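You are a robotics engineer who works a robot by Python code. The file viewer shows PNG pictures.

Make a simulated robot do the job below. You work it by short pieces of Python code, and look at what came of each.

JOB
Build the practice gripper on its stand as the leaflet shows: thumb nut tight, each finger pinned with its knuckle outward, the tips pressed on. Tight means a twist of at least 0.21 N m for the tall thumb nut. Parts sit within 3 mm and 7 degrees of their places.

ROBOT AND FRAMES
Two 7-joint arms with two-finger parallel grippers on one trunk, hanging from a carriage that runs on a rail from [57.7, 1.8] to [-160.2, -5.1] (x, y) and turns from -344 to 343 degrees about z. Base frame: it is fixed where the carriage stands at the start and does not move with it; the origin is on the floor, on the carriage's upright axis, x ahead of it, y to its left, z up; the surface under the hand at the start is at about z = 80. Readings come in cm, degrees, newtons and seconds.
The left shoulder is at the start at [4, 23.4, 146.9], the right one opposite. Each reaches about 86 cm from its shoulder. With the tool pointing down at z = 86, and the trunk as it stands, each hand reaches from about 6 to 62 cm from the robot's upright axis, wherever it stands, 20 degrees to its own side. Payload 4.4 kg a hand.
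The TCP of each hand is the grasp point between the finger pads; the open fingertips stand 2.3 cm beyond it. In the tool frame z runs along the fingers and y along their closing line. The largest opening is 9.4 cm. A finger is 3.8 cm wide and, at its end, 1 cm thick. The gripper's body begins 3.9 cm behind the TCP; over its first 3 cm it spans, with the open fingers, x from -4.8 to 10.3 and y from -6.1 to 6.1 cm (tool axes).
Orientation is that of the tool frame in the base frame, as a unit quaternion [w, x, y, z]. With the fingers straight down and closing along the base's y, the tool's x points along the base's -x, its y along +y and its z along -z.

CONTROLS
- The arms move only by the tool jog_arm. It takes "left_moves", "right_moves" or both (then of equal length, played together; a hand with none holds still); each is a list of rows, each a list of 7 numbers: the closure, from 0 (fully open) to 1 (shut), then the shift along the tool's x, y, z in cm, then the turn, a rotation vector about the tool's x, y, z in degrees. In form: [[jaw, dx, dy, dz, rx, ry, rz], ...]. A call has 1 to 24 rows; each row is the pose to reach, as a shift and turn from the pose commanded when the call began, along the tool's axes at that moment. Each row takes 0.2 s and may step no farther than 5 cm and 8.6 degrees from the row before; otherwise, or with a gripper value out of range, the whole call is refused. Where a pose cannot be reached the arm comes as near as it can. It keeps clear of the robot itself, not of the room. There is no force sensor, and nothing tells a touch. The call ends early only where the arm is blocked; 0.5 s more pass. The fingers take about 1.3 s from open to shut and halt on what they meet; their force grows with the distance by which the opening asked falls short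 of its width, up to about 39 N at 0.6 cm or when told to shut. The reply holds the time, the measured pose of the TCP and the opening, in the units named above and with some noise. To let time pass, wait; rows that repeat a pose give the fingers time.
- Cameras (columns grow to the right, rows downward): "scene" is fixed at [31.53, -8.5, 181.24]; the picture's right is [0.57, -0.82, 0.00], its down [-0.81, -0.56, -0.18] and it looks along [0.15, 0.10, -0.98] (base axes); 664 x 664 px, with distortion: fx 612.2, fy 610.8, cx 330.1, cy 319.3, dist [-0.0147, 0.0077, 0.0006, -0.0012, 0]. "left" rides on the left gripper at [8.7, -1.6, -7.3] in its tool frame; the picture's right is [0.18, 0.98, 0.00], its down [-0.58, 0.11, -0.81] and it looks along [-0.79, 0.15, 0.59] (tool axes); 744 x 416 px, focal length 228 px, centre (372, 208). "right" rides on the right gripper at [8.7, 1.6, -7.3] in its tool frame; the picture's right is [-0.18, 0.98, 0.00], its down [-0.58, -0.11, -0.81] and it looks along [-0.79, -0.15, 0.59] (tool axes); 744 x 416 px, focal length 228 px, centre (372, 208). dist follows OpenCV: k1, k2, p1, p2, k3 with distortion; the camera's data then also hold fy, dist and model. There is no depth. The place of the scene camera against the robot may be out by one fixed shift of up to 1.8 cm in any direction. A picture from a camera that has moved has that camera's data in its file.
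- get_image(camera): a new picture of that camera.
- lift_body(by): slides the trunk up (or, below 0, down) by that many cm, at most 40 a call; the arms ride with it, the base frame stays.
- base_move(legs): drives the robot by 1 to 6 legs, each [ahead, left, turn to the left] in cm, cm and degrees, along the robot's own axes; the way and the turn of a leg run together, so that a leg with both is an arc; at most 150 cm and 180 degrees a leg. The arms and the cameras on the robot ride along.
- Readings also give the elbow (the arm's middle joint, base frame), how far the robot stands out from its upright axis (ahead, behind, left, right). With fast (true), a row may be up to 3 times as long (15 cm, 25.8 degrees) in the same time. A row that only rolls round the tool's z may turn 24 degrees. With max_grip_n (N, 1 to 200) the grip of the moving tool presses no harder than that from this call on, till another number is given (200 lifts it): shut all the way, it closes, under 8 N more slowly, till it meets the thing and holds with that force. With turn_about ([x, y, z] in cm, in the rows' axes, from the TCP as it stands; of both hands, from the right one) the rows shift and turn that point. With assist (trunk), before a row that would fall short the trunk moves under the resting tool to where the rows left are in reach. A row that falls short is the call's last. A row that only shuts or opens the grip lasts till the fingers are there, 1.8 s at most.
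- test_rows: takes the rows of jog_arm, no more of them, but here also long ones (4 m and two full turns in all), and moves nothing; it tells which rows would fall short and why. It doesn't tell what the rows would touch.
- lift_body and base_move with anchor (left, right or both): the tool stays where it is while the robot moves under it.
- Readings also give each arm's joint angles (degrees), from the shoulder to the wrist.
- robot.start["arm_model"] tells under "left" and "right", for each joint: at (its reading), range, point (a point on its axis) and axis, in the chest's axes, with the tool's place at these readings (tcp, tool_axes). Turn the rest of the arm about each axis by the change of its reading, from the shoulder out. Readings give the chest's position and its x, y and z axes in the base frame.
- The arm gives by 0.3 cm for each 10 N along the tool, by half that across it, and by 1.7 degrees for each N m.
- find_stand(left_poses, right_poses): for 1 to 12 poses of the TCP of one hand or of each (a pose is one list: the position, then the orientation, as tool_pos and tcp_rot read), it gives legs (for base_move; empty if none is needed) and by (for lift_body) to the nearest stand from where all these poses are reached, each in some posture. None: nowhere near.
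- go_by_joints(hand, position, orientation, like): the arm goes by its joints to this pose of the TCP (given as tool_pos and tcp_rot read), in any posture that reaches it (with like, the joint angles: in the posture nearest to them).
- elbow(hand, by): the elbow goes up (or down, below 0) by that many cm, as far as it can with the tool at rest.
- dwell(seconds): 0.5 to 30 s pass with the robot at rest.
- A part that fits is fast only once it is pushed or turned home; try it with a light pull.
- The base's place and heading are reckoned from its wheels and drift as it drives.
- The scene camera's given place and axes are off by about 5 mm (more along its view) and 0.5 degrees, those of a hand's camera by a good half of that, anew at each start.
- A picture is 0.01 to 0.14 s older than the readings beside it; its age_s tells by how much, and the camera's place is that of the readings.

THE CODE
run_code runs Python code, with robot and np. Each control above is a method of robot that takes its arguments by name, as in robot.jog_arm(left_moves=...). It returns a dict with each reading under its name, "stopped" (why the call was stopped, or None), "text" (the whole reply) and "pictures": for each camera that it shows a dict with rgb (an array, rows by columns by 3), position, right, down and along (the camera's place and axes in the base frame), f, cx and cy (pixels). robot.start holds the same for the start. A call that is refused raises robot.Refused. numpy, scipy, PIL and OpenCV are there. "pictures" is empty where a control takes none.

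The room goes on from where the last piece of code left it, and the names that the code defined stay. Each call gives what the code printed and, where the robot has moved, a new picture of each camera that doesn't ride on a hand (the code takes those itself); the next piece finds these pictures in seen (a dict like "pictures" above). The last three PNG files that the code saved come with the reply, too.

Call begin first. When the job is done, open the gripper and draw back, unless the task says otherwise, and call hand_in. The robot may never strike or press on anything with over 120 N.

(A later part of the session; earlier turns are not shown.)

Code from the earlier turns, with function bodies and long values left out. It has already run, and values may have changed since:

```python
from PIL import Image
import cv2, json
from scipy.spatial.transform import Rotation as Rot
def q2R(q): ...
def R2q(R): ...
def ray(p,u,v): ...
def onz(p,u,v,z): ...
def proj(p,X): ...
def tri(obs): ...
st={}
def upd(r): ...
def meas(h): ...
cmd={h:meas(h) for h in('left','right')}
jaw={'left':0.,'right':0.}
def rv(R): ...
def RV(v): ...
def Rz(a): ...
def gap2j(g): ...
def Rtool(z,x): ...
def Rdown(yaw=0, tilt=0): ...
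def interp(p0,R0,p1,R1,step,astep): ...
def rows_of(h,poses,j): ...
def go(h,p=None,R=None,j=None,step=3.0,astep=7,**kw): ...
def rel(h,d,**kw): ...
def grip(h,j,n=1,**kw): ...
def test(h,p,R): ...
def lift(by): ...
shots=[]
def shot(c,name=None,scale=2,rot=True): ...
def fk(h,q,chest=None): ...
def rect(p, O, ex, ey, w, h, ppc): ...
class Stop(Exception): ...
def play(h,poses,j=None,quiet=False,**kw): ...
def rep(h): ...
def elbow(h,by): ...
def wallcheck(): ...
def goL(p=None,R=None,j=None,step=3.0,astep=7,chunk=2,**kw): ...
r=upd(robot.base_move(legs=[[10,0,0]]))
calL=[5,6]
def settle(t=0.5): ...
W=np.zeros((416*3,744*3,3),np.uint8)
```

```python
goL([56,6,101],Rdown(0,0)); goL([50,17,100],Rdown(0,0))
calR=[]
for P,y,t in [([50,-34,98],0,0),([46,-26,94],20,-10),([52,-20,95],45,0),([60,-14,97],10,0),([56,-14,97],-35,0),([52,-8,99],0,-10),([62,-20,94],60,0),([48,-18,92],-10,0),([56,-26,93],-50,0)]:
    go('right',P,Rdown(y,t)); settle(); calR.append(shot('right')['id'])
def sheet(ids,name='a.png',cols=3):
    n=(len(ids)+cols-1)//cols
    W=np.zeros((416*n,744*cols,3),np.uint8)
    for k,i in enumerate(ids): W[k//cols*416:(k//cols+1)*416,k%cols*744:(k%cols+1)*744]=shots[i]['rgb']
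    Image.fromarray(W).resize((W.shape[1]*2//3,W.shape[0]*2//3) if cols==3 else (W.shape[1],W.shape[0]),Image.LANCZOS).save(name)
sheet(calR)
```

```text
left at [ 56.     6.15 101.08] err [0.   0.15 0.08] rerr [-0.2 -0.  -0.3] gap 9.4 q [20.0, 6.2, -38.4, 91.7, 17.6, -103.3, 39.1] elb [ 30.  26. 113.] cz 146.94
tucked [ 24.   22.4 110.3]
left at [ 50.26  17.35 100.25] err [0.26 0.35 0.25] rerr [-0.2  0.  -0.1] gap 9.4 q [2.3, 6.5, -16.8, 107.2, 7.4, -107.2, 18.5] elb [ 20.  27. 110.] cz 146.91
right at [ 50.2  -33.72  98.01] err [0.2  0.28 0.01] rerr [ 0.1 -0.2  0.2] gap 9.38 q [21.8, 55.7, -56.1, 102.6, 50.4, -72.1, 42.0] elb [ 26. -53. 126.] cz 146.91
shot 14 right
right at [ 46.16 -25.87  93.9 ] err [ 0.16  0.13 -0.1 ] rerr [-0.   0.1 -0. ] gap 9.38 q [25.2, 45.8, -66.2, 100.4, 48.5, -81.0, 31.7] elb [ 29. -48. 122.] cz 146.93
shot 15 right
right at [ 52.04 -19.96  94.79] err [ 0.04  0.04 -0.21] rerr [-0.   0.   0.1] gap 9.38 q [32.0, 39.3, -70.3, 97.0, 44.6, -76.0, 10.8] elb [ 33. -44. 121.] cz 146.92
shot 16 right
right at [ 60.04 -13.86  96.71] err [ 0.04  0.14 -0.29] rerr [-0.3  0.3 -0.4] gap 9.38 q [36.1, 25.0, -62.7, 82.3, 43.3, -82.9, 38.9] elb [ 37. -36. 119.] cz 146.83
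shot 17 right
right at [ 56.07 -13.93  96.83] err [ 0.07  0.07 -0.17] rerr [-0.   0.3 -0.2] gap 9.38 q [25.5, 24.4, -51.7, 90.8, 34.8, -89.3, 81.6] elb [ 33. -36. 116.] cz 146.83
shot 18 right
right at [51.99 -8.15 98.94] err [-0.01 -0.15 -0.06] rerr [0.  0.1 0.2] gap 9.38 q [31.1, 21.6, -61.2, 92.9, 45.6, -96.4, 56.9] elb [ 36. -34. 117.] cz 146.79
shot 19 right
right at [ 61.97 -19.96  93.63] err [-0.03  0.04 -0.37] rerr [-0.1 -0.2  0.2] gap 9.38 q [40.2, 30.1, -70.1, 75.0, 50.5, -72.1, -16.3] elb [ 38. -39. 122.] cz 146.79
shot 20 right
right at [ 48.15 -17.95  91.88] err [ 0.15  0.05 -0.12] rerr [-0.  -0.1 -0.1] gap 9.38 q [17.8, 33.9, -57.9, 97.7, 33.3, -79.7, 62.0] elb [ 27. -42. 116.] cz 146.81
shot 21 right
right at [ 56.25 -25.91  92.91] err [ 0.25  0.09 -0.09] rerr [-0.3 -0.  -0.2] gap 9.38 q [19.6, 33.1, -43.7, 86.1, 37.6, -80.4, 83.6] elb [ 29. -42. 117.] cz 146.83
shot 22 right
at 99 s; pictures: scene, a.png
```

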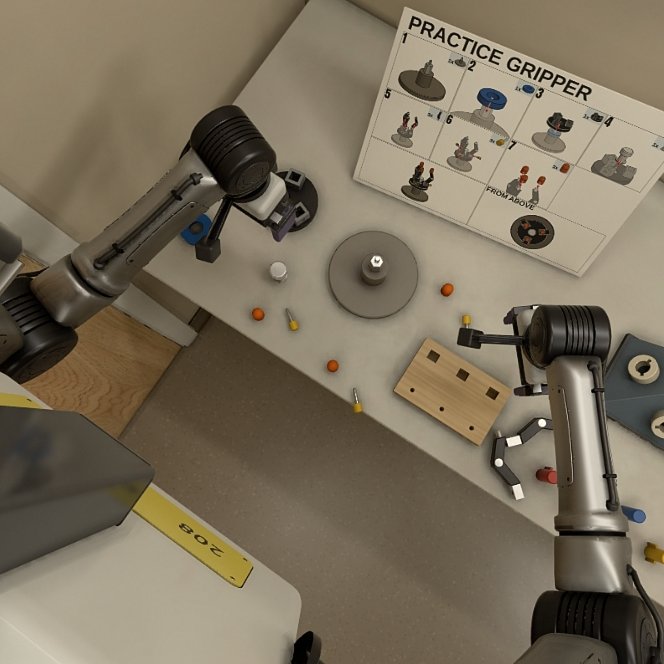

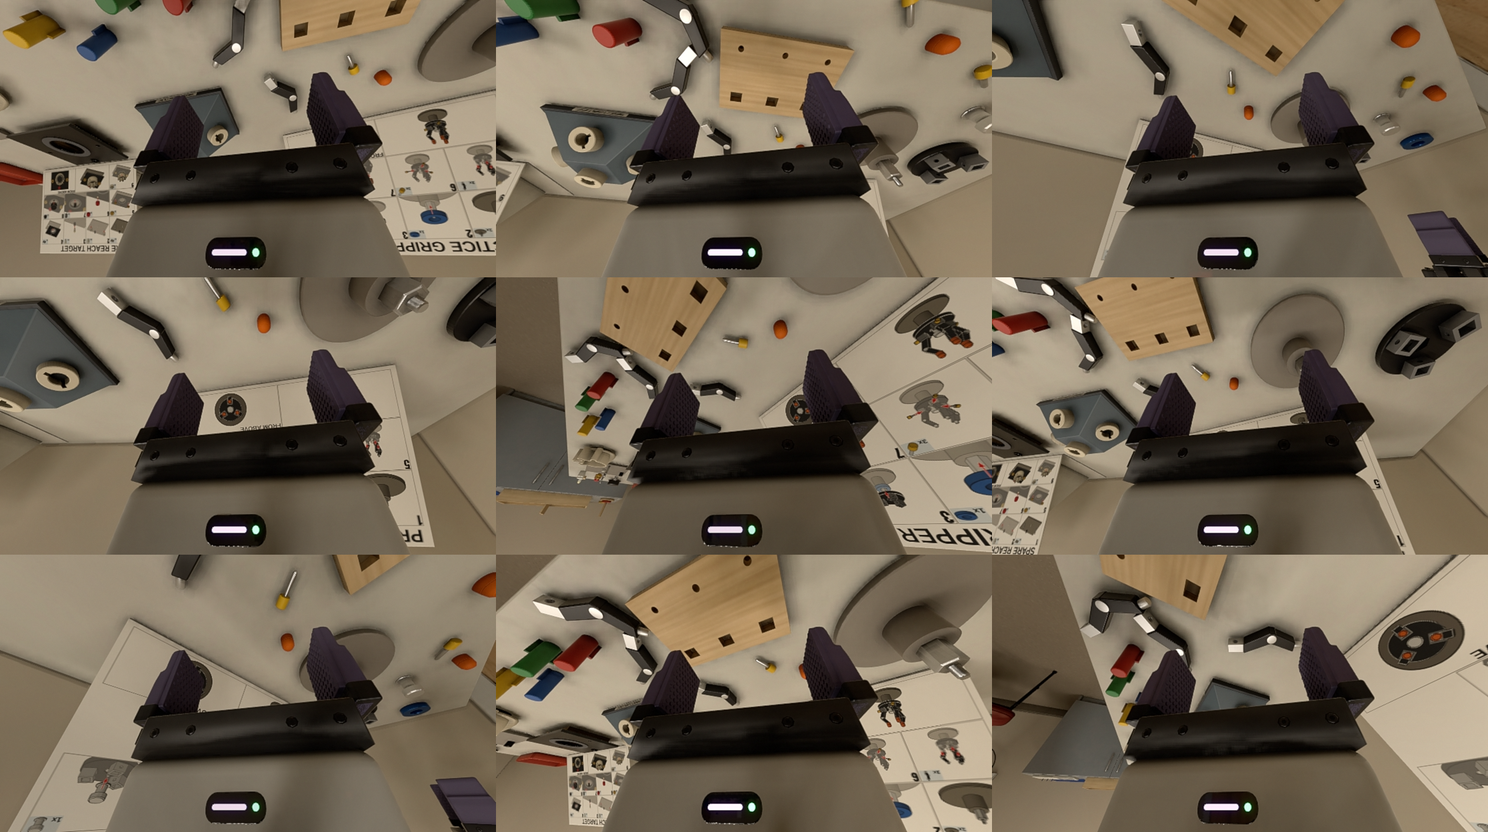

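```python
from scipy.optimize import least_squares
MASK={}
m=np.ones((416,744),np.uint8)
cv2.fillPoly(m,[np.array([(250,107),(274,110),(285,170),(270,228),(445,240),(436,190),(468,142),(487,145),(535,228),(553,258),(560,325),(592,416),(115,416),(163,305),(148,270),(155,222),(182,192),(215,138)],np.int32)],0); MASK['left']=m
m=np.ones((416,744),np.uint8)
cv2.fillPoly(m,[np.array([(466,105),(495,105),(520,135),(545,185),(576,210),(566,290),(622,416),(155,416),(192,305),(196,240),(215,222),(236,172),(262,140),(282,140),(309,188),(300,232),(472,214),(456,165)],np.int32)],0); MASK['right']=m
def patch(p,X,ex,ey,half,ppc):
    n=int(round(half*ppc)); a,b=np.meshgrid(np.arange(-n,n+1)/ppc,np.arange(-n,n+1)/ppc)
    P=np.array(X)+a.reshape(-1,1)*ex+b.reshape(-1,1)*ey
    if ((P-p['position'])@p['along']).min()<2: return None,None,0
    uv=proj(p,P).reshape(a.shape+(2,)).astype(np.float32)
    if 'gray' not in p: p['gray']=cv2.cvtColor(p['rgb'],cv2.COLOR_RGB2GRAY).astype(np.float32)
    g=cv2.remap(p['gray'],uv[...,0],uv[...,1],cv2.INTER_CUBIC)
    mk=MASK.get(p['cam'],np.ones(p['gray'].shape,np.uint8))
    v=cv2.remap(mk,uv[...,0],uv[...,1],cv2.INTER_NEAREST,borderValue=0)
    J=np.stack([uv[n,n+1]-uv[n,n-1],uv[n+1,n]-uv[n-1,n]],1)*ppc/2
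    return g,v,np.linalg.svd(J)[1][-1]
def track(X,ex,ey,ids,half=1.0,srch=0.9,ppc=20,minres=3.5,thr=0.85):
    c=[]
    for i in ids:
        g,v,res=patch(shots[i],X,ex,ey,half+srch,ppc)
        if g is None or res<minres: continue
        k=int(round(srch*ppc))
        if v[k//2:-k//2,k//2:-k//2].min()==0: continue
        c.append((res,i,cv2.GaussianBlur(g,(0,0),1.5)))
    if len(c)<3: return []
    c.sort(key=lambda t:-t[0]); T=c[0][2][k:-k,k:-k]; out=[]
    for res,i,g in c:
        M=cv2.matchTemplate(g,T,cv2.TM_CCOEFF_NORMED); y,x=np.unravel_index(M.argmax(),M.shape)
        if M[y,x]<thr or min(x,y)==0 or max(x,y)>=M.shape[0]-1: continue
        dx=.5*(M[y,x-1]-M[y,x+1])/(M[y,x-1]-2*M[y,x]+M[y,x+1]); dy=.5*(M[y-1,x]-M[y+1,x])/(M[y-1,x]-2*M[y,x]+M[y+1,x])
        out.append((i,proj(shots[i],X+ex*(x+dx-k)/ppc+ey*(y+dy-k)/ppc)))
    return out if len(out)>=3 else []
print(tri([(shots[7],1619-1488,40),(shots[10],1843-1488,453-416),(shots[21],(778-496)*1.5,(548-555)*1.5+0)][:2]))
BL_=tri([(shots[5],409.5,170),(shots[6],296.5,183),(shots[11],591,919-832),(shots[12],1187-744,914-832),(shots[9],1266-744,566-416)]);print(BL_)
BR_=tri([(shots[5],151,168),(shots[6],12,182),(shots[8],96,523-416)]);print(BR_)
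TR_=tri([(shots[5],129,365.5),(shots[1],49.5,367)]);print(TR_)
TL_=tri([(shots[12],1354-744,1231-832),(shots[17],437*1.5,(545-277.3)*1.5)]);print(TL_)
# rack holes
print(tri([(shots[7],1611.5-1488,76),(shots[10],1823.5-1488,486-416),(shots[12],762-744,873-832)]))
print(tri([(shots[7],1677-1488,128.5),(shots[10],1846-1488,548-416),(shots[12],865-744,931-832),(shots[11],323,1000-832)]))
```

```text
(array([ 41.66200728, -13.86597213,  80.03531616]), [0.085, 0.085])
(array([68.3241506 , 12.28630058, 80.31373292]), [0.18, 0.247, 0.394, 0.306, 0.214])
(array([ 75.82323157, -29.33545436,  80.3599914 ]), [0.014, 0.047, 0.06])
(array([ 89.63224143, -26.11055405, 106.43811512]), [0.014, 0.014])
(array([ 82.1011238 ,  14.98571801, 106.25722507]), [0.288, 0.288])
(array([ 43.30917693, -16.19295131,  82.14512389]), [0.127, 0.16, 0.153])
(array([ 49.94119483, -15.93936886,  81.86957781]), [0.092, 0.169, 0.204, 0.093])
at 99 s; pictures: none, as the robot has not moved
```

```python
BL,BR,TR=BL_[0],BR_[0],TR_[0]
lex=(BR-BL)/np.linalg.norm(BR-BL); ley=BR-TR; ley-=lex*(lex@ley); LH=np.linalg.norm(ley); ley/=LH
ids=calL+calR
EX=np.array([0,-1.,0]);EY=np.array([-1.,0,0])
def mosaic(O,ex,ey,w,h,ppc,ids):
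    best=None
    a,b=np.meshgrid((np.arange(int(w*ppc))+.5)/ppc,(np.arange(int(h*ppc))+.5)/ppc)
    X=np.array(O)+a.reshape(-1,1)*ex+b.reshape(-1,1)*ey; ims=[]
    for i in ids:
        p=shots[i]; uv=proj(p,X).reshape(a.shape+(2,)).astype(np.float32)
        g=cv2.remap(p['rgb'],uv[...,0],uv[...,1],cv2.INTER_CUBIC).astype(float)
        v=cv2.remap(MASK[p['cam']],uv[...,0],uv[...,1],cv2.INTER_NEAREST,borderValue=0)*(((X-p['position'])@p['along'])>2).reshape(a.shape)
        g[v==0]=np.nan; ims.append(g)
    return np.nan_to_num(np.nanmedian(ims,0)).astype(np.uint8)
import warnings; warnings.filterwarnings('ignore')
tracks=[]
O=BL-ley*LH; M1=mosaic(O,lex,ley,42,LH,10,ids)
cs=cv2.goodFeaturesToTrack(cv2.cvtColor(M1,cv2.COLOR_RGB2GRAY),90,0.03,12,blockSize=9)[:,0]
for a,b in cs:
    X=O+lex*a/10+ley*b/10; t=track(X,lex,ley,ids,half=1.2,minres=3)
    if t: tracks.append((X,t))
n1=len(tracks)
O2=np.array([68,-8,82.]); M2=mosaic(O2,EX,EY,36,32,15,ids)
cs=cv2.goodFeaturesToTrack(cv2.cvtColor(M2,cv2.COLOR_RGB2GRAY),40,0.03,18,blockSize=13)[:,0]
Image.fromarray(M2).resize((1080,960)).save('b.png')
pts2=[]
for a,b in cs:
    X=O2+EX*a/15+EY*b/15; t=track(X,EX,EY,ids,half=1.0,minres=3.5,thr=0.9)
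    if t: tracks.append((X,t)); pts2.append((X.round(1),len(t)))
print(n1,len(tracks),sum(len(t) for X,t in tracks)); print(pts2)
Image.fromarray(M1).resize((1260,int(LH*30))).save('a.png')
```

```text
20 46 236
[(array([ 42.2, -32.9,  82. ]), 5), (array([ 43.7, -21.5,  82. ]), 4), (array([ 40.3, -36.6,  82. ]), 3), (array([ 47. , -33.2,  82. ]), 3), (array([ 43.9, -26.9,  82. ]), 5), (array([ 61.5, -26.9,  82. ]), 6), (array([ 50. , -26.3,  82. ]), 8), (array([ 50.4, -16.4,  82. ]), 8), (array([ 50.6, -21.9,  82. ]), 10), (array([ 65.1, -27.3,  82. ]), 4), (array([ 49.8, -20.9,  82. ]), 9), (array([ 59.3, -30.8,  82. ]), 4), (array([ 58.1, -29.9,  82. ]), 5), (array([ 49.7, -15.4,  82. ]), 7), (array([ 61.4, -28.2,  82. ]), 7), (array([ 62.7, -27.8,  82. ]), 7), (array([ 39.5, -38.3,  82. ]), 3), (array([ 46.9, -34.5,  82. ]), 6), (array([ 45.7, -40.3,  82. ]), 4), (array([ 59.5, -11.4,  82. ]), 6), (array([ 57.9, -37.9,  82. ]), 3), (array([ 56.8, -30.5,  82. ]), 3), (array([ 58. , -39.5,  82. ]), 3), (array([ 65. , -25.9,  82. ]), 3), (array([ 60.3, -25.6,  82. ]), 6), (array([ 61.3, -38. ,  82. ]), 4)]
at 99 s; pictures: b.png, a.png
```

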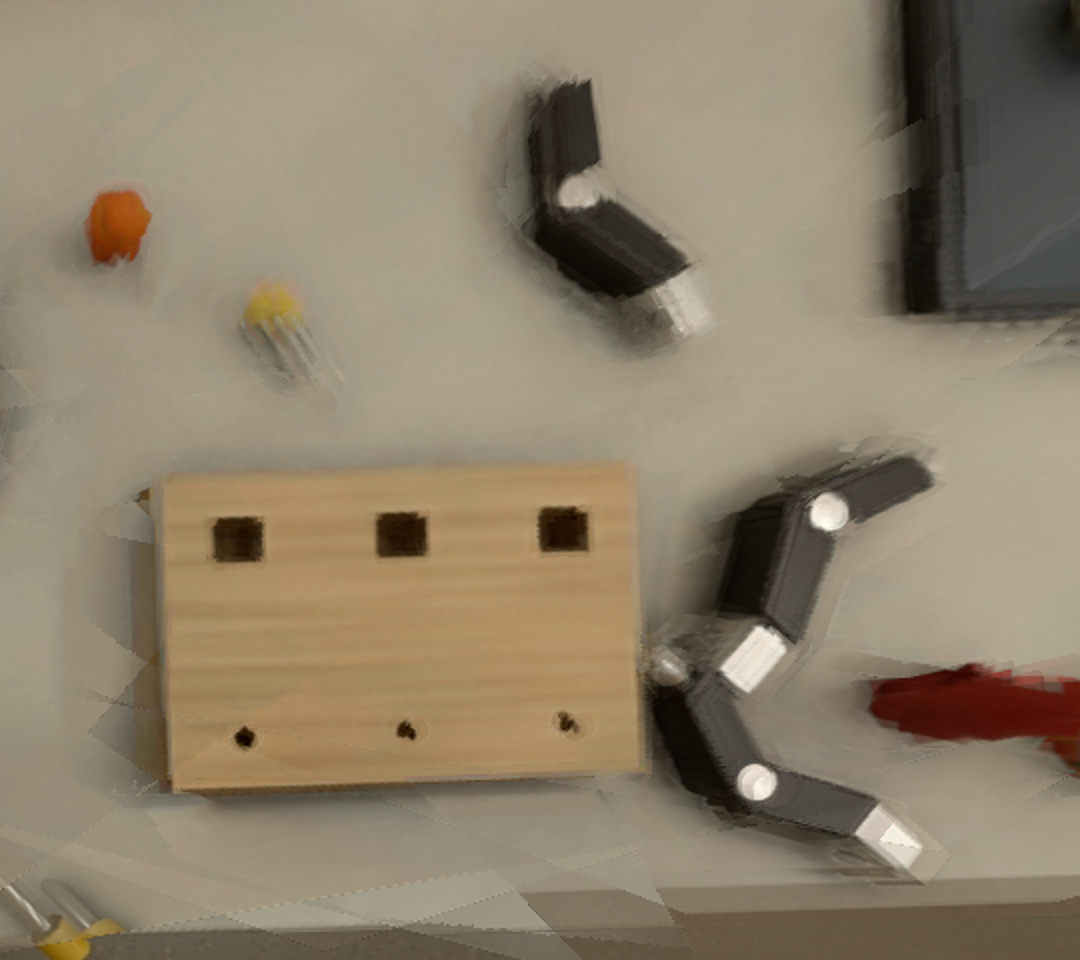

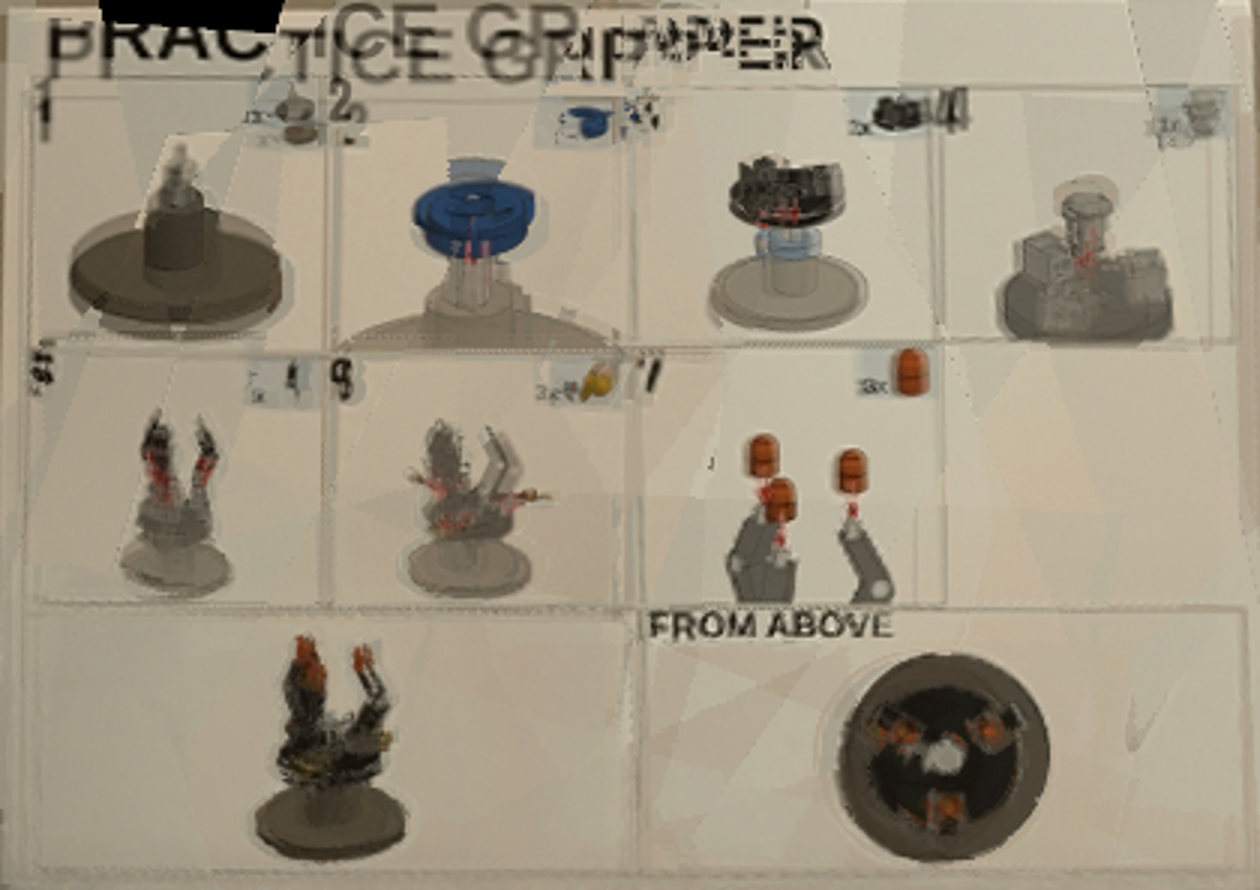

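```python
CAL={'left':np.zeros(7),'right':np.zeros(7)}
def rawpose(p):
    if 'raw' not in p: p['raw']=(np.array(p['position'],float),np.stack([p['right'],p['down'],p['along']],1).astype(float),p['f'])
    return p['raw']
def applycal(p,c=None):
    if p['cam']=='scene': return p
    o,R,f=rawpose(p); c=CAL[p['cam']] if c is None else c
    U,_,Vt=np.linalg.svd(R); R=U@Vt
    R2=R@RV(c[3:6]); p['position']=o+R@c[:3]; p['right'],p['down'],p['along']=R2.T; p['f']=f*(1+c[6]/100); return p
def ba(tracks,usef=False):
    X0=np.array([t[0] for t in tracks]); used=sorted({i for X,t in tracks for i,uv in t})
    obs={i:([k for k,(X,t) in enumerate(tracks) for j,uv in t if j==i],np.array([uv for X,t in tracks for j,uv in t if j==i])) for i in used}
    def res(x,split=False):
        c={'left':x[:7],'right':x[7:14]}; X=x[14:].reshape(-1,3); out={}
        for i in used:
            p=applycal(shots[i],c[shots[i]['cam']]); out[i]=np.atleast_2d(proj(p,X[obs[i][0]]))-obs[i][1]
        if split: return out
        w=np.array([1,1,1,1,1,1,0.5 if usef else 100])*0.5
        return np.concatenate([o.ravel() for o in out.values()]+[x[:7]*w,x[7:14]*w])
    s=least_squares(res,np.r_[CAL['left'],CAL['right'],X0.ravel()],loss='soft_l1',f_scale=0.4)
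    o=res(s.x,True); CAL['left']=s.x[:7];CAL['right']=s.x[7:14]
    print('cal',CAL['left'].round(3),CAL['right'].round(3),'median',np.median(np.abs(np.concatenate(list(o.values())))))
    for p in shots: applycal(p)
    return s.x[14:].reshape(-1,3),o
flat=[[43.3,-16.15,82],[43.65,-21.5,82],[43.9,-26.9,82],[50,-15.9,82],[50.2,-21.4,82],[50.4,-26.8,82],[61.7,-27.25,82],[50.95,-35.6,82],[41.9,-33.25,82]]
lp=[(a/10,b/10) for a,b in cv2.goodFeaturesToTrack(cv2.cvtColor(M1,cv2.COLOR_RGB2GRAY),120,0.02,12,blockSize=9)[:,0]]
LO=BL-ley*LH
for it in range(3):
    tracks=[]
    for a,b in lp:
        X=LO+lex*a+ley*b; t=track(X,lex,ley,ids,half=1.3,srch=[1.5,0.6,0.4][it],minres=3,thr=0.8)
        if t: tracks.append((X,t))
    n1=len(tracks)
    for X in flat:
        t=track(np.array(X),EX,EY,ids,half=1.1,srch=0.4,minres=3.5,thr=0.8)
        if t: tracks.append((np.array(X),t))
    X,o=ba(tracks); print(n1,len(tracks),sum(len(t) for _,t in tracks))
    Xl=X[:n1]; w=np.ones(n1,bool)
    for k in range(4):
        c=Xl[w].mean(0); n=np.linalg.svd(Xl[w]-c)[2][2]; d=(Xl-c)@n; w=np.abs(d)<max(0.1,2.5*np.median(np.abs(d)))
    LO=LO-n*((LO-c)@n); lex=lex-n*(lex@n); lex/=np.linalg.norm(lex); ley=ley-n*(ley@n)-lex*(ley@lex); ley/=np.linalg.norm(ley)
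    print('plane',n.round(3),np.median(np.abs(d)))
print(X[n1:].round(2))
for i in o: print(i,len(o[i]),np.median(o[i],0).round(2),np.median(np.abs(o[i]),0).round(2))
```

```text
cal [ 0.383 -0.139  1.105  0.532 -0.198 -0.122 -0.   ] [-0.35  -0.249  0.732  0.     0.439  0.068 -0.001] median 0.22813635586763326
27 34 155
plane [-0.852 -0.16   0.498] 0.03113383266117191
cal [ 3.010e-01 -1.350e-01  1.029e+00  4.130e-01 -1.160e-01 -1.130e-01
 -1.000e-03] [-0.422 -0.098  0.696  0.04   0.476 -0.024 -0.001] median 0.2420061975690544
37 39 172
plane [-0.851 -0.163  0.5  ] 0.03567179605776201
cal [ 0.249 -0.035  0.878  0.286 -0.029 -0.124 -0.001] [-0.348  0.003  0.561 -0.046  0.377  0.035 -0.002] median 0.24652764961118123
42 47 202
plane [-0.849 -0.162  0.503] 0.03533819277690199
[[ 43.72 -21.6   81.61]
 [ 50.48 -15.84  81.31]
 [ 50.47 -26.99  81.57]
 [ 62.25 -27.51  81.55]
 [ 41.91 -33.8   81.61]]
5 10 [ 0.2  -0.51] [0.2  0.51]
6 17 [-0.15 -0.27] [0.15 0.27]
7 6 [-0.24  0.22] [0.24 0.22]
8 11 [-0.13 -0.29] [0.18 0.29]
9 14 [1.43 0.06] [1.43 0.07]
10 7 [0.13 0.55] [0.41 0.55]
11 19 [ 0.03 -0.22] [0.13 0.22]
12 10 [0.47 0.36] [0.47 0.36]
13 22 [-0.23  0.29] [0.23 0.29]
14 24 [0.3  0.03] [0.3  0.21]
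15 2 [0.04 0.43] [0.12 0.43]
16 1 [ 0.1  -2.54] [0.1  2.54]
17 7 [0.21 0.01] [0.22 0.08]
18 17 [-0.05  0.11] [0.13 0.23]
19 2 [-1.06 -0.42] [1.06 0.8 ]
20 3 [-0.17  1.47] [0.17 1.47]
21 21 [-0.17 -0.17] [0.23 0.19]
22 9 [-0.28  0.04] [0.33 0.14]
at 99 s; pictures: none, as the robot has not moved
```

```python
for i in ids:
    p=shots[i]; o,R,f=rawpose(p); tp,tR=p['tool']
    print(i,(tR.T@(o-tp)).round(2),rv(tR.T@R).round(2))
for h in ['left','right']:
    p,R,_=fk(h,st[h+'_joint angles']); print(h,(p-meas(h)[0]).round(2),rv(R@meas(h)[1].T).round(2))
for i in [9,16,19,20,10,12]: print(i,o_:=None) if False else None
X,o=ba(tracks,usef=True)
for i in o: print(i,len(o[i]),np.median(o[i],0).round(2),np.median(np.abs(o[i]),0).round(2))
print(o[9].round(1).T)
```

```text
5 [ 8.57 -1.89 -7.23] [-44.51 -37.17  73.1 ]
6 [ 8.75 -1.86 -7.28] [-44.55 -37.09  73.09]
7 [ 8.83 -1.67 -7.34] [-44.67 -37.04  73.23]
8 [ 8.73 -1.68 -7.27] [-44.74 -37.    72.79]
9 [ 8.77 -1.8  -7.32] [-44.48 -37.06  73.16]
10 [ 8.65 -1.76 -7.23] [-44.58 -36.95  73.12]
11 [ 8.48 -1.79 -7.19] [-44.69 -37.06  72.95]
12 [ 8.79 -1.93 -7.08] [-44.61 -37.09  73.02]
13 [ 8.78 -1.56 -7.22] [-44.73 -36.99  73.05]
14 [ 8.64  1.5  -7.21] [-38.73 -46.89  92.3 ]
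15 [ 8.59  1.66 -7.28] [-38.87 -46.79  92.32]
16 [ 8.47  1.5  -7.45] [-38.78 -46.73  92.3 ]
17 [ 8.6   1.72 -7.32] [-38.79 -46.81  92.08]
18 [ 8.64  1.74 -7.35] [-38.67 -46.98  92.46]
19 [ 8.58  1.78 -7.37] [-38.77 -46.87  92.16]
20 [ 8.69  1.68 -7.27] [-38.66 -46.62  92.4 ]
21 [ 8.74  1.63 -7.34] [-38.92 -46.6   92.34]
22 [ 8.88  1.72 -7.46] [-38.73 -46.9   92.48]
left [-0.22 -0.26 -0.2 ] [-0.08  0.07 -0.08]
right [-0.16 -0.17 -0.06] [-0.11  0.05 -0.13]
cal [ 0.286  0.014  0.739  0.225 -0.185 -0.058  0.12 ] [-0.226  0.158  0.87   0.122 -0.007  0.06  -2.26 ] median 0.21836373284845934
5 10 [ 0.23 -0.5 ] [0.23 0.5 ]
6 17 [-0.08 -0.21] [0.08 0.21]
7 6 [-0.26  0.33] [0.26 0.33]
8 11 [ 0.03 -0.28] [0.1  0.28]
9 14 [1.31 0.14] [1.31 0.15]
10 7 [0.48 0.4 ] [0.48 0.4 ]
11 19 [-0.01 -0.24] [0.08 0.24]
12 10 [0.16 0.71] [0.16 0.71]
13 22 [-0.19  0.15] [0.19 0.15]
14 24 [0.24 0.04] [0.24 0.14]
15 2 [0.2  0.13] [0.27 0.28]
16 1 [ 0.52 -2.74] [0.52 2.74]
17 7 [0.48 0.07] [0.48 0.07]
18 17 [ 0.1 -0. ] [0.11 0.03]
19 2 [-0.17  0.13] [0.17 0.56]
20 3 [-0.11  1.03] [0.11 1.03]
21 21 [-0.35 -0.17] [0.35 0.18]
22 9 [-0.28 -0.05] [0.4  0.14]
[[ 1.4  1.3  1.4  1.3  1.3  1.4  1.4  1.3  1.1  1.3  1.3  1.2  1.2  1.1]
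 [ 0.   0.1  0.   0.2  0.2 -0.   0.1  0.1  0.2  0.1  0.2  0.2  0.1 -0.5]]
at 99 s; pictures: none, as the robot has not moved
```

```python
cm={5:([52,3,100],0,0),6:([50,20,96],0,0)}
for i,v in zip(range(7,14),[([50,8,99],-30,0),([52,-6,99],25,0),([56,-12,98],0,10),([46,-14,98],-25,-10),([48,-4,100],-60,-10),([62,8,98],-45,0),([62,-4,98],40,0)]): cm[i]=v
for i,v in zip(range(14,23),[([50,-34,98],0,0),([46,-26,94],20,-10),([52,-20,95],45,0),([60,-14,97],10,0),([56,-14,97],-35,0),([52,-8,99],0,-10),([62,-20,94],60,0),([48,-18,92],-10,0),([56,-26,93],-50,0)]): cm[i]=v
Q={5:[11.5,-1.7,-33.6,95.0,5.0,-105.4,34.4],6:[0.5,8.8,-14.8,101.9,8.7,-100.0,16.2],7:[7.6,4.7,-32.2,100.7,8.1,-104.6,3.2],8:[28.4,0.7,-60.8,82.5,25.0,-96.3,85.0],9:[36.6,-6.4,-70.7,68.1,22.8,-83.7,65.9],10:[34.6,-8.4,-75.0,71.4,38.2,-96.2,47.4],11:[40.6,6.7,-81.1,88.3,43.9,-98.9,17.7],12:[30.2,9.7,-45.6,76.3,27.7,-92.2,-5.2],13:[27.3,-13.1,-31.1,62.5,3.7,-92.3,73.1],
14:[21.8,55.7,-56.1,102.6,50.4,-72.1,42.0],15:[25.2,45.8,-66.2,100.4,48.5,-81.0,31.7],16:[32.0,39.3,-70.3,97.0,44.6,-76.0,10.8],17:[36.1,25.0,-62.7,82.3,43.3,-82.9,38.9],18:[25.5,24.4,-51.7,90.8,34.8,-89.3,81.6],19:[31.1,21.6,-61.2,92.9,45.6,-96.4,56.9],20:[40.2,30.1,-70.1,75.0,50.5,-72.1,-16.3],21:[17.8,33.9,-57.9,97.7,33.3,-79.7,62.0],22:[19.6,33.1,-43.7,86.1,37.6,-80.4,83.6]}
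MNT={}
for h,I in(('left',calL),('right',calR)):
    MNT[h]=(np.mean([shots[i]['tool'][1].T@(shots[i]['raw'][0]-shots[i]['tool'][0]) for i in I],0),Rot.from_matrix([shots[i]['tool'][1].T@shots[i]['raw'][1] for i in I]).mean().as_matrix())
    print(h,MNT[h][0].round(2),MNT[h][1].round(3).T)
for i in ids: shots[i]['raw0']=shots[i]['raw']
def src(i,kind):
    p=shots[i];h=p['cam']
    if kind=='cam': return p['raw0'][:2]
    if kind=='tool': P,R=p['tool']
    if kind=='cmd': P,R=np.array(cm[i][0],float),Rdown(*cm[i][1:])
    if kind=='fk': P,R,_=fk(h,Q[i],[11.39,0.36,146.86]); R=Rot.from_matrix(R).as_matrix()
    return P+R@MNT[h][0],R@MNT[h][1]
for i in ids:
    c=src(i,'cmd'); print(i,*[f"{k} {(src(i,k)[0]-c[0]).round(2)} {rv(src(i,k)[1]@c[1].T).round(1)}" for k in('cam','tool','fk')])
for kind in['cmd','tool','fk','cam']:
    for i in ids: shots[i]['raw']=src(i,kind)+(228.2,)
    print(kind); X,o=ba(tracks); print('  rms of view offsets',np.sqrt(np.mean([np.median(o[i],0)**2 for i in o if len(o[i])>5])).round(2))
```

```text
left [ 8.71 -1.77 -7.24] [[ 0.185  0.983  0.001]
 [-0.581  0.11  -0.806]
 [-0.793  0.149  0.591]]
right [ 8.65  1.66 -7.34] [[-0.184  0.983  0.001]
 [-0.582 -0.108 -0.806]
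 [-0.792 -0.149  0.592]]
5 cam [ 0.15 -0.03  0.25] [ 0.  -0.1  0. ] tool [0.01 0.09 0.26] [ 0.1 -0.1  0.1] fk [0.04 0.06 0.21] [ 0.1 -0.1  0. ]
6 cam [0.05 0.19 0.22] [0.1 0.  0.1] tool [0.09 0.28 0.18] [0.1 0.  0.1] fk [0.05 0.16 0.16] [ 0.1 -0.   0. ]
7 cam [0.03 0.01 0.08] [ 0.2 -0.1 -0.2] tool [ 0.09 -0.14 -0.02] [ 0.1 -0.  -0. ] fk [ 0.06 -0.1   0.05] [ 0.2 -0.  -0.2]
8 cam [-0.19  0.11  0.04] [ 0.3 -0.  -0.3] tool [-0.13  0.05  0.01] [ 0.2  0.  -0.5] fk [-0.1   0.03  0.04] [ 0.2  0.1 -0. ]
9 cam [-0.09 -0.07  0.11] [-0.  -0.  -0.1] tool [-0.01 -0.04  0.04] [ 0.  -0.1 -0. ] fk [-0.07  0.04  0.04] [ 0.1 -0.3 -0.4]
10 cam [-0.04  0.14  0.2 ] [ 0.1 -0.3  0. ] tool [-0.1   0.15  0.22] [ 0.1 -0.4  0.1] fk [-0.13  0.23  0.18] [ 0.1 -0.3  0.1]
11 cam [-0.09  0.17  0.04] [ 0.  -0.3  0.1] tool [-0.18  0.36  0.12] [ 0.1 -0.2  0. ] fk [-0.26  0.35  0.02] [-0.1 -0.2 -0. ]
12 cam [-0.18  0.1  -0.05] [-0.2  0.  -0.3] tool [-0.01  0.15  0.11] [-0.1  0.  -0.3] fk [-0.13  0.19  0.03] [-0.2  0.1 -0.1]
13 cam [-0.48  0.11  0.03] [-0.   0.  -0.3] tool [-0.29  0.    0.05] [-0.1 -0.  -0.4] fk [-0.31  0.15  0.02] [-0.  -0.  -0.1]
14 cam [ 0.16  0.09 -0.15] [ 0.  -0.3  0.2] tool [ 0.14  0.25 -0.02] [ 0.1 -0.2  0.2] fk [ 0.06  0.1  -0.13] [-0.1 -0.2  0.3]
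15 cam [ 0.27  0.12 -0.16] [0.1 0.1 0. ] tool [ 0.23  0.1  -0.09] [-0.   0.1 -0. ] fk [ 0.17  0.09 -0.01] [-0.1 -0.  -0.2]
16 cam [ 0.27  0.06 -0.1 ] [0.  0.  0.1] tool [ 0.03  0.05 -0.21] [ 0. -0.  0.] fk [ 0.04  0.01 -0.03] [-0.1  0.1  0.1]
17 cam [ 0.09  0.26 -0.29] [-0.2  0.2 -0. ] tool [ 0.06  0.19 -0.27] [-0.1  0.2 -0.2] fk [ 0.1   0.32 -0.34] [-0.3  0.3 -0.2]
18 cam [ 0.16  0.1  -0.15] [-0.1  0.3 -0.1] tool [ 0.11  0.04 -0.16] [-0.   0.3  0.1] fk [ 0.16  0.11 -0.22] [-0.   0.2 -0.2]
19 cam [ 0.08 -0.09 -0.02] [-0.1  0.   0.2] tool [ 0.01 -0.21 -0.04] [0.  0.1 0.1] fk [ 0.02 -0.09 -0.04] [-0.1  0.1  0.2]
20 cam [-0.13  0.04 -0.45] [-0.2 -0.2 -0. ] tool [-0.09  0.06 -0.38] [-0.1 -0.3  0. ] fk [-0.09  0.06 -0.39] [-0.2 -0.2  0.2]
21 cam [ 0.07  0.04 -0.15] [ 0.1 -0.1  0.1] tool [ 0.17  0.05 -0.15] [-0.1 -0.1  0. ] fk [-0.04  0.09 -0.24] [-0.  -0.1 -0.1]
22 cam [ 0.1   0.33 -0.02] [-0.2 -0.2  0. ] tool [ 0.2   0.11 -0.14] [-0.2 -0.2  0.2] fk [ 0.15  0.24 -0.12] [-0.1 -0.1 -0.1]
cmd
cal [ 0.166 -0.332  0.157 -1.008  0.595 -0.201  0.002] [-0.209 -0.161  0.275 -0.783  0.531  0.373 -0.001] median 0.2852776337523295
  rms of view offsets 0.67
tool
cal [ 0.465  0.555  0.447  0.101 -0.459 -0.058 -0.   ] [ 0.106  0.64  -0.039 -0.363 -0.48  -0.079  0.   ] median 0.25226125247578324
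  rms of view offsets 0.43
fk
cal [ 0.43   0.139  0.452  0.047 -0.152 -0.139  0.002] [ 0.013  0.033  0.113 -0.77   0.045  0.005  0.   ] median 0.18691542374453718
  rms of view offsets 0.38
cam
cal [ 0.249 -0.035  0.878  0.286 -0.029 -0.124 -0.001] [-0.348  0.003  0.561 -0.046  0.377  0.035 -0.002] median 0.24652751935076367
  rms of view offsets 0.37
at 99 s; pictures: none, as the robot has not moved
```

```python
MN0={'left':(np.array([8.7,-1.62,-7.3]),None),'right':(np.array([8.7,1.62,-7.3]),None)}
fing={'left':[],'right':[]}
go('right',[50,-22,100],Rdown(0,0))
for j in [0,0.25,0.5,0.75,1.0]:
    r=upd(robot.jog_arm(left_moves=[[j,0,0,0,0,0,0]]*2,right_moves=[[j,0,0,0,0,0,0]]*2)); jaw['left']=jaw['right']=j; settle()
    print(j,st['left_finger_gap'],st['right_finger_gap'],st['left_tool_pos'],st['right_tool_pos'])
    for h in fing: fing[h].append(shot(h)['id'])
r=upd(robot.jog_arm(left_moves=[[0,0,0,0,0,0,0]],right_moves=[[0,0,0,0,0,0,0]])); jaw['left']=jaw['right']=0
for h in fing:
    W=np.vstack([np.hstack([shots[i]['rgb'][90:260,200:540] for i in fing[h][k:k+2]]) for k in (0,3)])
    Image.fromarray((255*(W/255.)**0.6).astype(np.uint8)).resize((W.shape[1]*5//2,W.shape[0]*5//2),Image.LANCZOS).save(h+'.png')
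```

```text
right at [ 50.01 -21.82  99.86] err [ 0.01  0.18 -0.14] rerr [-0.1 -0.1  0.1] gap 9.38 q [22.8, 42.3, -55.6, 108.4, 42.0, -86.4, 52.7] elb [ 29. -46. 120.] cz 146.83
0 9.4 9.38 [50.33, 17.33, 100.32] [50.05, -21.82, 99.85]
shot 23 left
shot 24 right
0.25 7.13 7.1 [50.33, 17.33, 100.32] [50.05, -21.83, 99.85]
shot 25 left
shot 26 right
0.5 4.69 4.68 [50.33, 17.33, 100.32] [50.05, -21.82, 99.85]
shot 27 left
shot 28 right
0.75 2.38 2.41 [50.33, 17.33, 100.32] [50.05, -21.82, 99.85]
shot 29 left
shot 30 right
1.0 0.01 0.0 [50.33, 17.33, 100.32] [50.05, -21.82, 99.84]
shot 31 left
shot 32 right
at 110 s; pictures: scene, left.png, right.png
```

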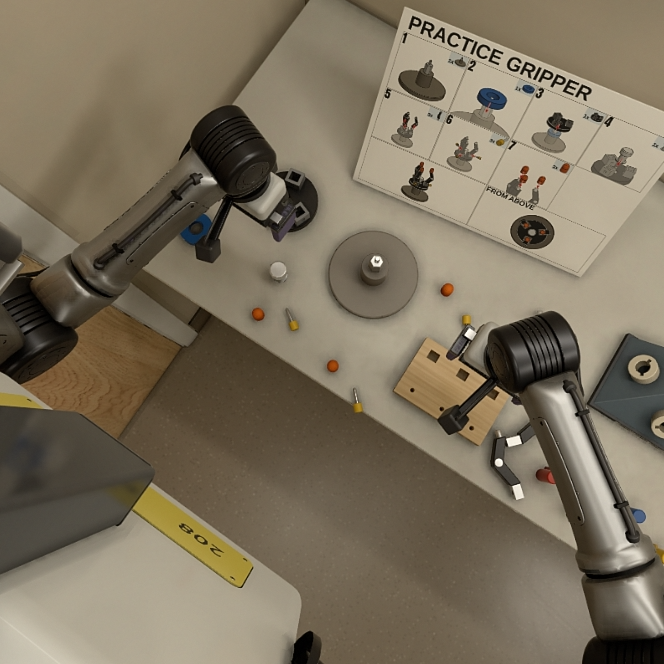

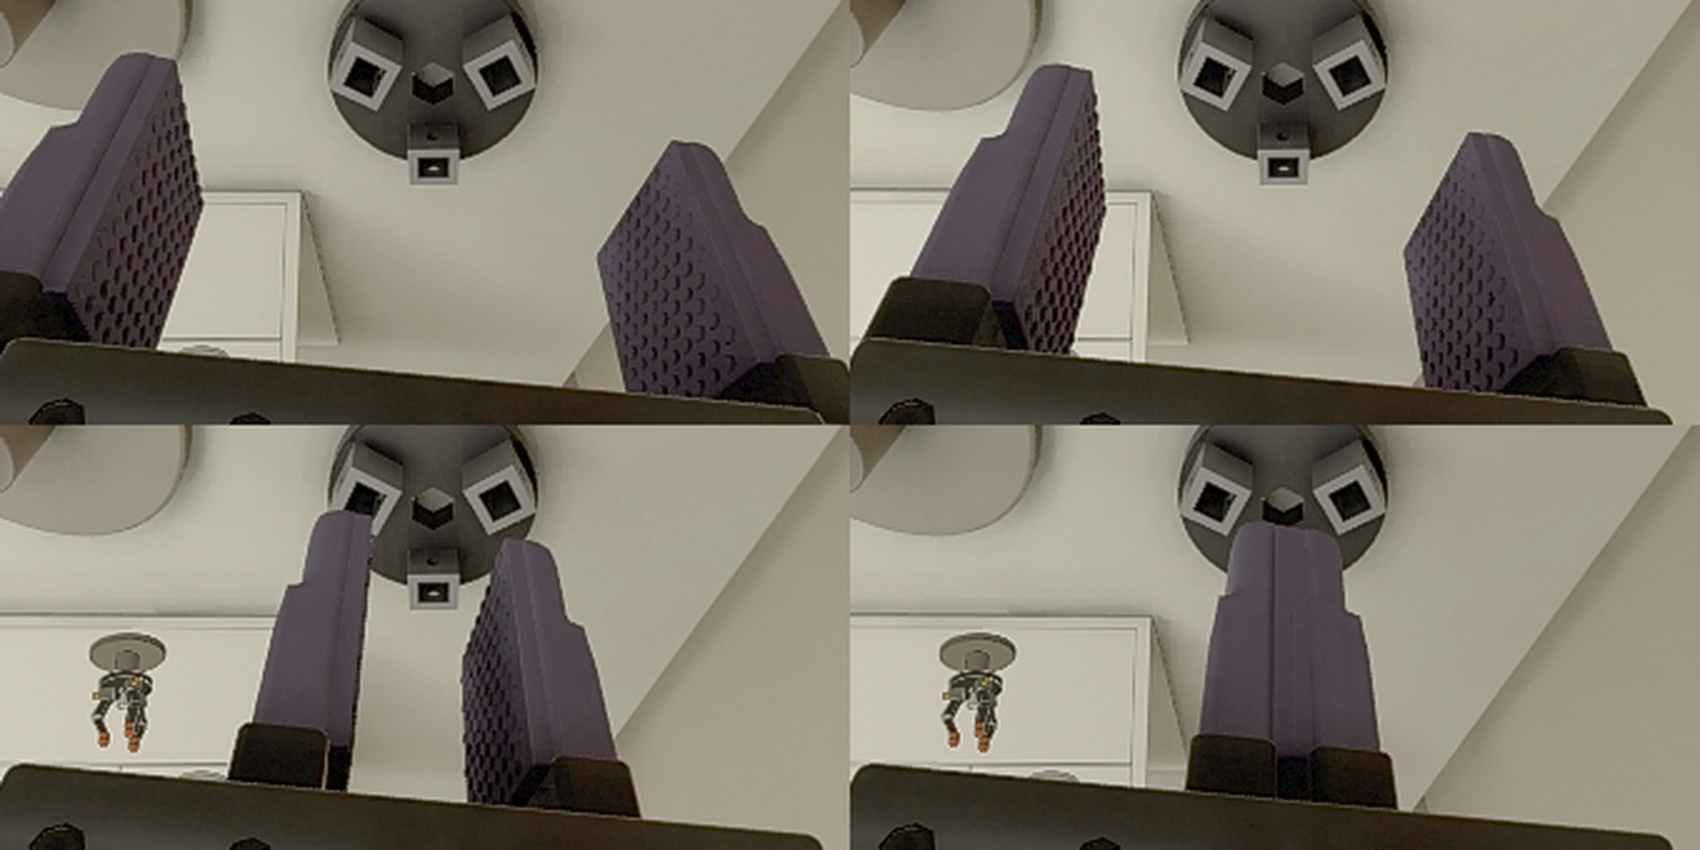

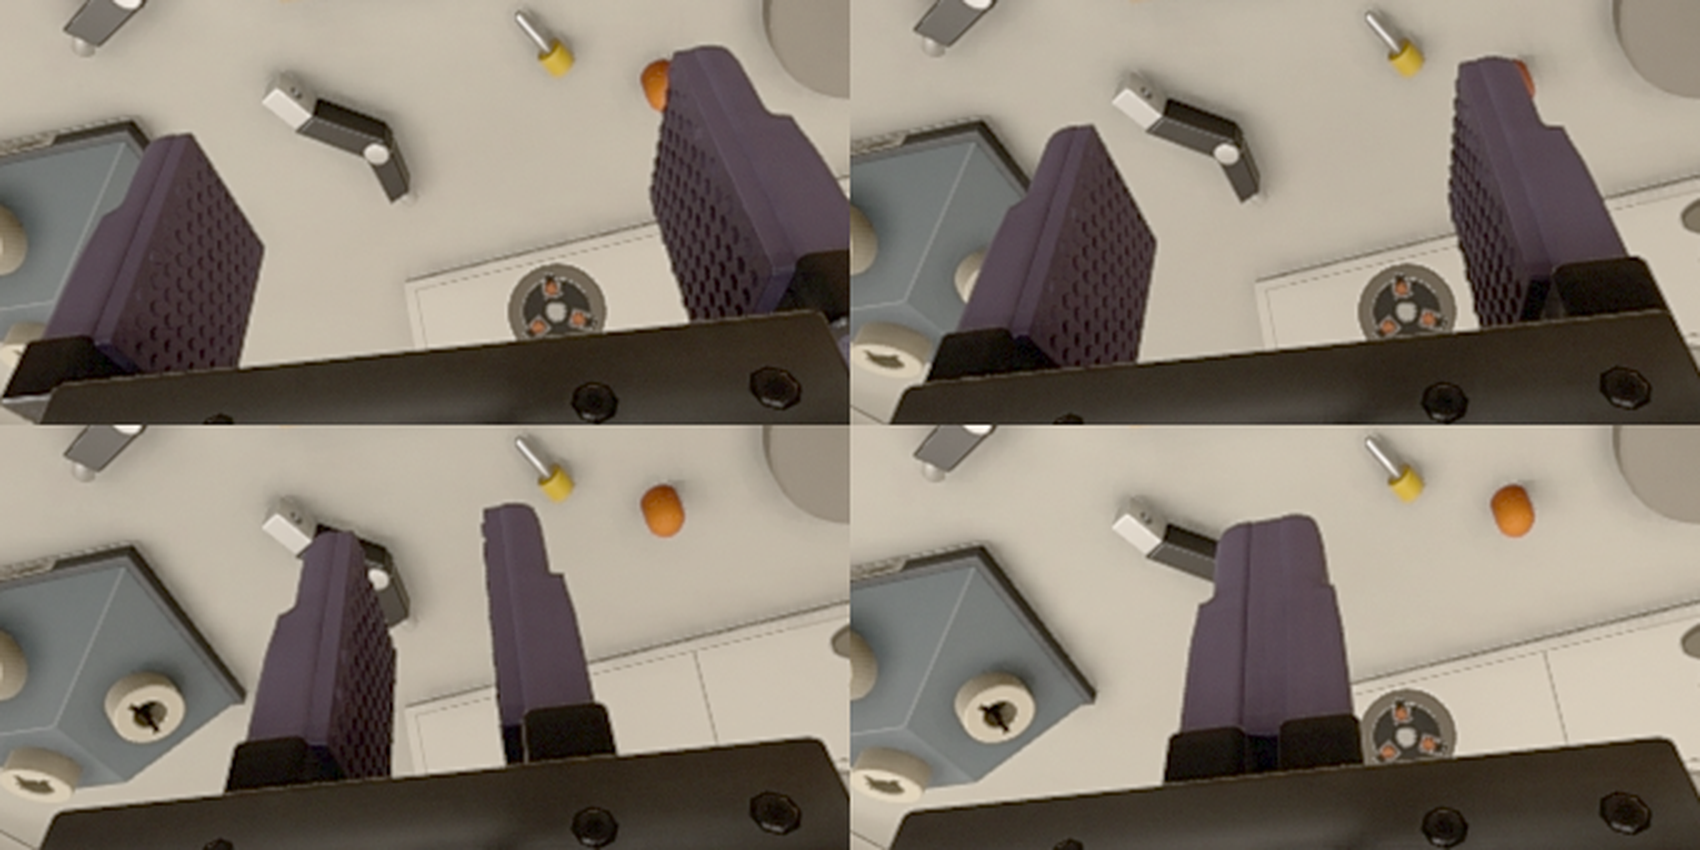

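```python
def px(x,y): return np.array([200+x/2.5-.5,90+y/2.5-.5])
FO={'left':[(1,-4.7,173,58),(-1,-4.7,203,203),(1,4.7,673,141),(-1,4.7,598,257),(1,-3.565,240,70),(1,3.565,618,133),(-1,3.565,555,253),(1,-1.19,370,91),(1,1.19,503,113),(-1,1.19,463,235)],
'right':[(1,-4.69,190,135),(-1,-4.69,263,246),(1,4.69,673,54),(-1,4.69,650,192),(1,-3.55,243,126),(-1,-3.55,307,241),(1,3.55,610,65),(1,-1.2,355,110),(-1,-1.2,396,227),(1,1.2,485,85)]}
NOM={}
for h,s in(('left',1),('right',-1)):
    R=np.array([[0.1845*s,0.9828,0],[-0.5815,0.1092*s,-0.8062],[-0.7924,0.1487*s,0.5917]]).T; U,_,Vt=np.linalg.svd(R)
    NOM[h]=(np.array([8.68,-1.63*s,-7.27]),U@Vt)
def camtool(h,c):
    o,R=NOM[h]; R2=R@RV(c[3:6]); return dict(position=o+R@c[:3],right=R2[:,0],down=R2[:,1],along=R2[:,2],f=228.2*(1+c[6]/100),cx=371.5,cy=207.5)
for h in FO:
    p=camtool(h,np.zeros(7))
    for sg in(1,-1):
        ob=[]
        for s,y,a,b in FO[h]:
            if s==sg: q=dict(p); q['position']=p['position']-np.array([0,y,0]); ob.append((q,*px(a,b)))
        print(h,sg,tri(ob))
```

```text
left 1 (array([ 2.42828019, -0.29546009,  1.82957304]), [0.034, 0.012, 0.013, 0.026, 0.079, 0.043])
left -1 (array([-1.16321722, -0.22172079,  1.87052047]), [0.046, 0.048, 0.077, 0.083])
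right 1 (array([2.31947098, 0.19432444, 2.17266537]), [0.011, 0.052, 0.002, 0.012, 0.06, 0.091])
right -1 (array([-1.20345292,  0.17406807,  2.25622599]), [0.027, 0.058, 0.051, 0.04])
at 110 s; pictures: none, as the robot has not moved
```

```python
def avgpose(L):
    return np.mean([l[0] for l in L],0),Rot.from_matrix([l[1] for l in L]).mean().as_matrix()
def tool_from_cam(p):
    o,R=p['raw0'][:2]; Rt=R@NOM[p['cam']][1].T; return o-Rt@NOM[p['cam']][0],Rt
for i in ids:
    p=shots[i]; p['T']=avgpose([tool_from_cam(p),p['tool'],fk(p['cam'],Q[i],[11.39,0.36,146.86])[:2]])
def setcam(p,c=None,d=np.zeros(6)):
    k=camtool(p['cam'],CAL[p['cam']] if c is None else c); P,R=p['T']; P=P+d[:3]; R=RV(d[3:])@R
    p['position']=P+R@k['position']
    for a in('right','down','along'): p[a]=R@k[a]
    p['f']=k['f'];p['cx']=371.5;p['cy']=207.5; return p
def ba2(tracks):
    X0=np.array([t[0] for t in tracks]); used=sorted({i for X,t in tracks for i,uv in t}); n=len(used)
    obs={i:([k for k,(X,t) in enumerate(tracks) for j,uv in t if j==i],np.array([uv for X,t in tracks for j,uv in t if j==i])) for i in used}
    def res(x,split=False):
        c={'left':np.r_[x[:6],0],'right':np.r_[x[6:12],0]}; w,zt,x0=x[12:15]; D=x[15:15+6*n].reshape(n,6); X=x[15+6*n:].reshape(-1,3); out={}
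        for k,i in enumerate(used):
            p=setcam(shots[i],c[shots[i]['cam']],D[k]); out[i]=np.atleast_2d(proj(p,X[obs[i][0]]))-obs[i][1]
        fo=[np.array([proj(camtool(h,c[h]),[x0+s*w,y,zt])-px(a,b) for s,y,a,b in FO[h]]) for h in FO]
        if split: return out,fo,D
        r=np.concatenate([o.ravel() for o in out.values()])/0.25
        r=np.sign(r)*np.sqrt(2*(np.sqrt(1+r*r)-1))
        return np.concatenate([r]+[f.ravel()/1.0 for f in fo]+[x[:12]/0.5,[(zt-2.3)/0.1,x0/0.1],(D/np.array([.05]*3+[.07]*3)).ravel()])
    s=least_squares(res,np.r_[CAL['left'][:6],CAL['right'][:6],1.8,2.3,0,np.zeros(6*n),X0.ravel()],max_nfev=30)
    o,fo,D=res(s.x,True); CAL['left']=np.r_[s.x[:6],0];CAL['right']=np.r_[s.x[6:12],0]
    C=np.linalg.inv(s.jac.T@s.jac)
    print('cal',s.x[:15].round(3),'\nsd',np.sqrt(np.diag(C))[:15].round(3),'median',np.median(np.abs(np.concatenate(list(o.values())))),'D rms',D.std(0).round(3),'finger rms',[f.std().round(2) for f in fo])
    for k,i in enumerate(used): shots[i]['D']=D[k]
    return s.x[15+6*n:].reshape(-1,3),o
X,o=ba2(tracks)
flat=[[43.4,-16.1,81.6],[43.7,-21.6,81.6],[43.9,-27.1,81.6],[50.1,-15.9,81.6],[50.3,-21.4,81.6],[50.45,-26.95,81.6],[62.1,-27.45,81.7],[51.0,-35.8,81.7],[41.9,-33.6,81.7]]
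for it in range(2):
    Xl=X[:n1]; w=np.ones(n1,bool)
    for k in range(4):
        c=Xl[w].mean(0); n=np.linalg.svd(Xl[w]-c)[2][2]; d=(Xl-c)@n; w=np.abs(d)<max(0.1,2.5*np.median(np.abs(d)))
    LO=LO-n*((LO-c)@n); lex=lex-n*(lex@n); lex/=np.linalg.norm(lex); ley=ley-n*(ley@n)-lex*(ley@lex); ley/=np.linalg.norm(ley)
    tracks=[]
    for a,b in lp:
        X_=LO+lex*a+ley*b; t=track(X_,lex,ley,ids,half=1.3,srch=0.5,minres=2.5,thr=0.75)
        if t: tracks.append((X_,t))
    n1=len(tracks)
    for X_ in flat:
        t=track(np.array(X_),EX,EY,ids,half=1.2,srch=0.6,minres=3,thr=0.8)
        if t: tracks.append((np.array(X_),t))
    print(n1,len(tracks),sum(len(t) for _,t in tracks)); X,o=ba2(tracks)
print(X[n1:].round(2))
for h in CAL: print(h,camtool(h,CAL[h])['position'].round(2))
```

```text
cal [ 0.25  -0.064  0.627 -0.062 -0.234 -0.113 -0.128  0.141  0.265 -0.259
  0.004  0.071  1.761  2.255  0.217] 
sd [0.024 0.075 0.061 0.071 0.073 0.065 0.024 0.077 0.061 0.082 0.076 0.062
 0.017 0.085 0.039] median 0.026007225601702544 D rms [0.02  0.028 0.017 0.019 0.018 0.029] finger rms [np.float64(0.79), np.float64(0.76)]
40 46 215
cal [ 0.245 -0.044  0.633 -0.048 -0.232 -0.087 -0.12   0.177  0.265 -0.197
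 -0.009  0.062  1.76   2.241  0.203] 
sd [0.022 0.073 0.06  0.064 0.063 0.057 0.023 0.075 0.059 0.072 0.072 0.059
 0.017 0.084 0.038] median 0.022003369247173055 D rms [0.026 0.03  0.017 0.022 0.016 0.029] finger rms [np.float64(0.8), np.float64(0.77)]
40 46 215
cal [ 0.244 -0.044  0.634 -0.046 -0.231 -0.086 -0.119  0.176  0.266 -0.196
 -0.009  0.061  1.76   2.242  0.203] 
sd [0.022 0.073 0.06  0.064 0.063 0.057 0.023 0.075 0.059 0.072 0.072 0.059
 0.017 0.084 0.038] median 0.0215207408902387 D rms [0.026 0.031 0.017 0.022 0.016 0.029] finger rms [np.float64(0.8), np.float64(0.77)]
[[ 43.67 -21.54  81.77]
 [ 43.87 -27.1   81.76]
 [ 50.   -15.89  81.77]
 [ 50.2  -21.33  81.77]
 [ 50.46 -26.87  81.77]
 [ 62.04 -27.39  81.8 ]]
left [ 8.25 -1.3  -6.86]
right [ 8.39  1.45 -7.25]
at 110 s; pictures: none, as the robot has not moved
```

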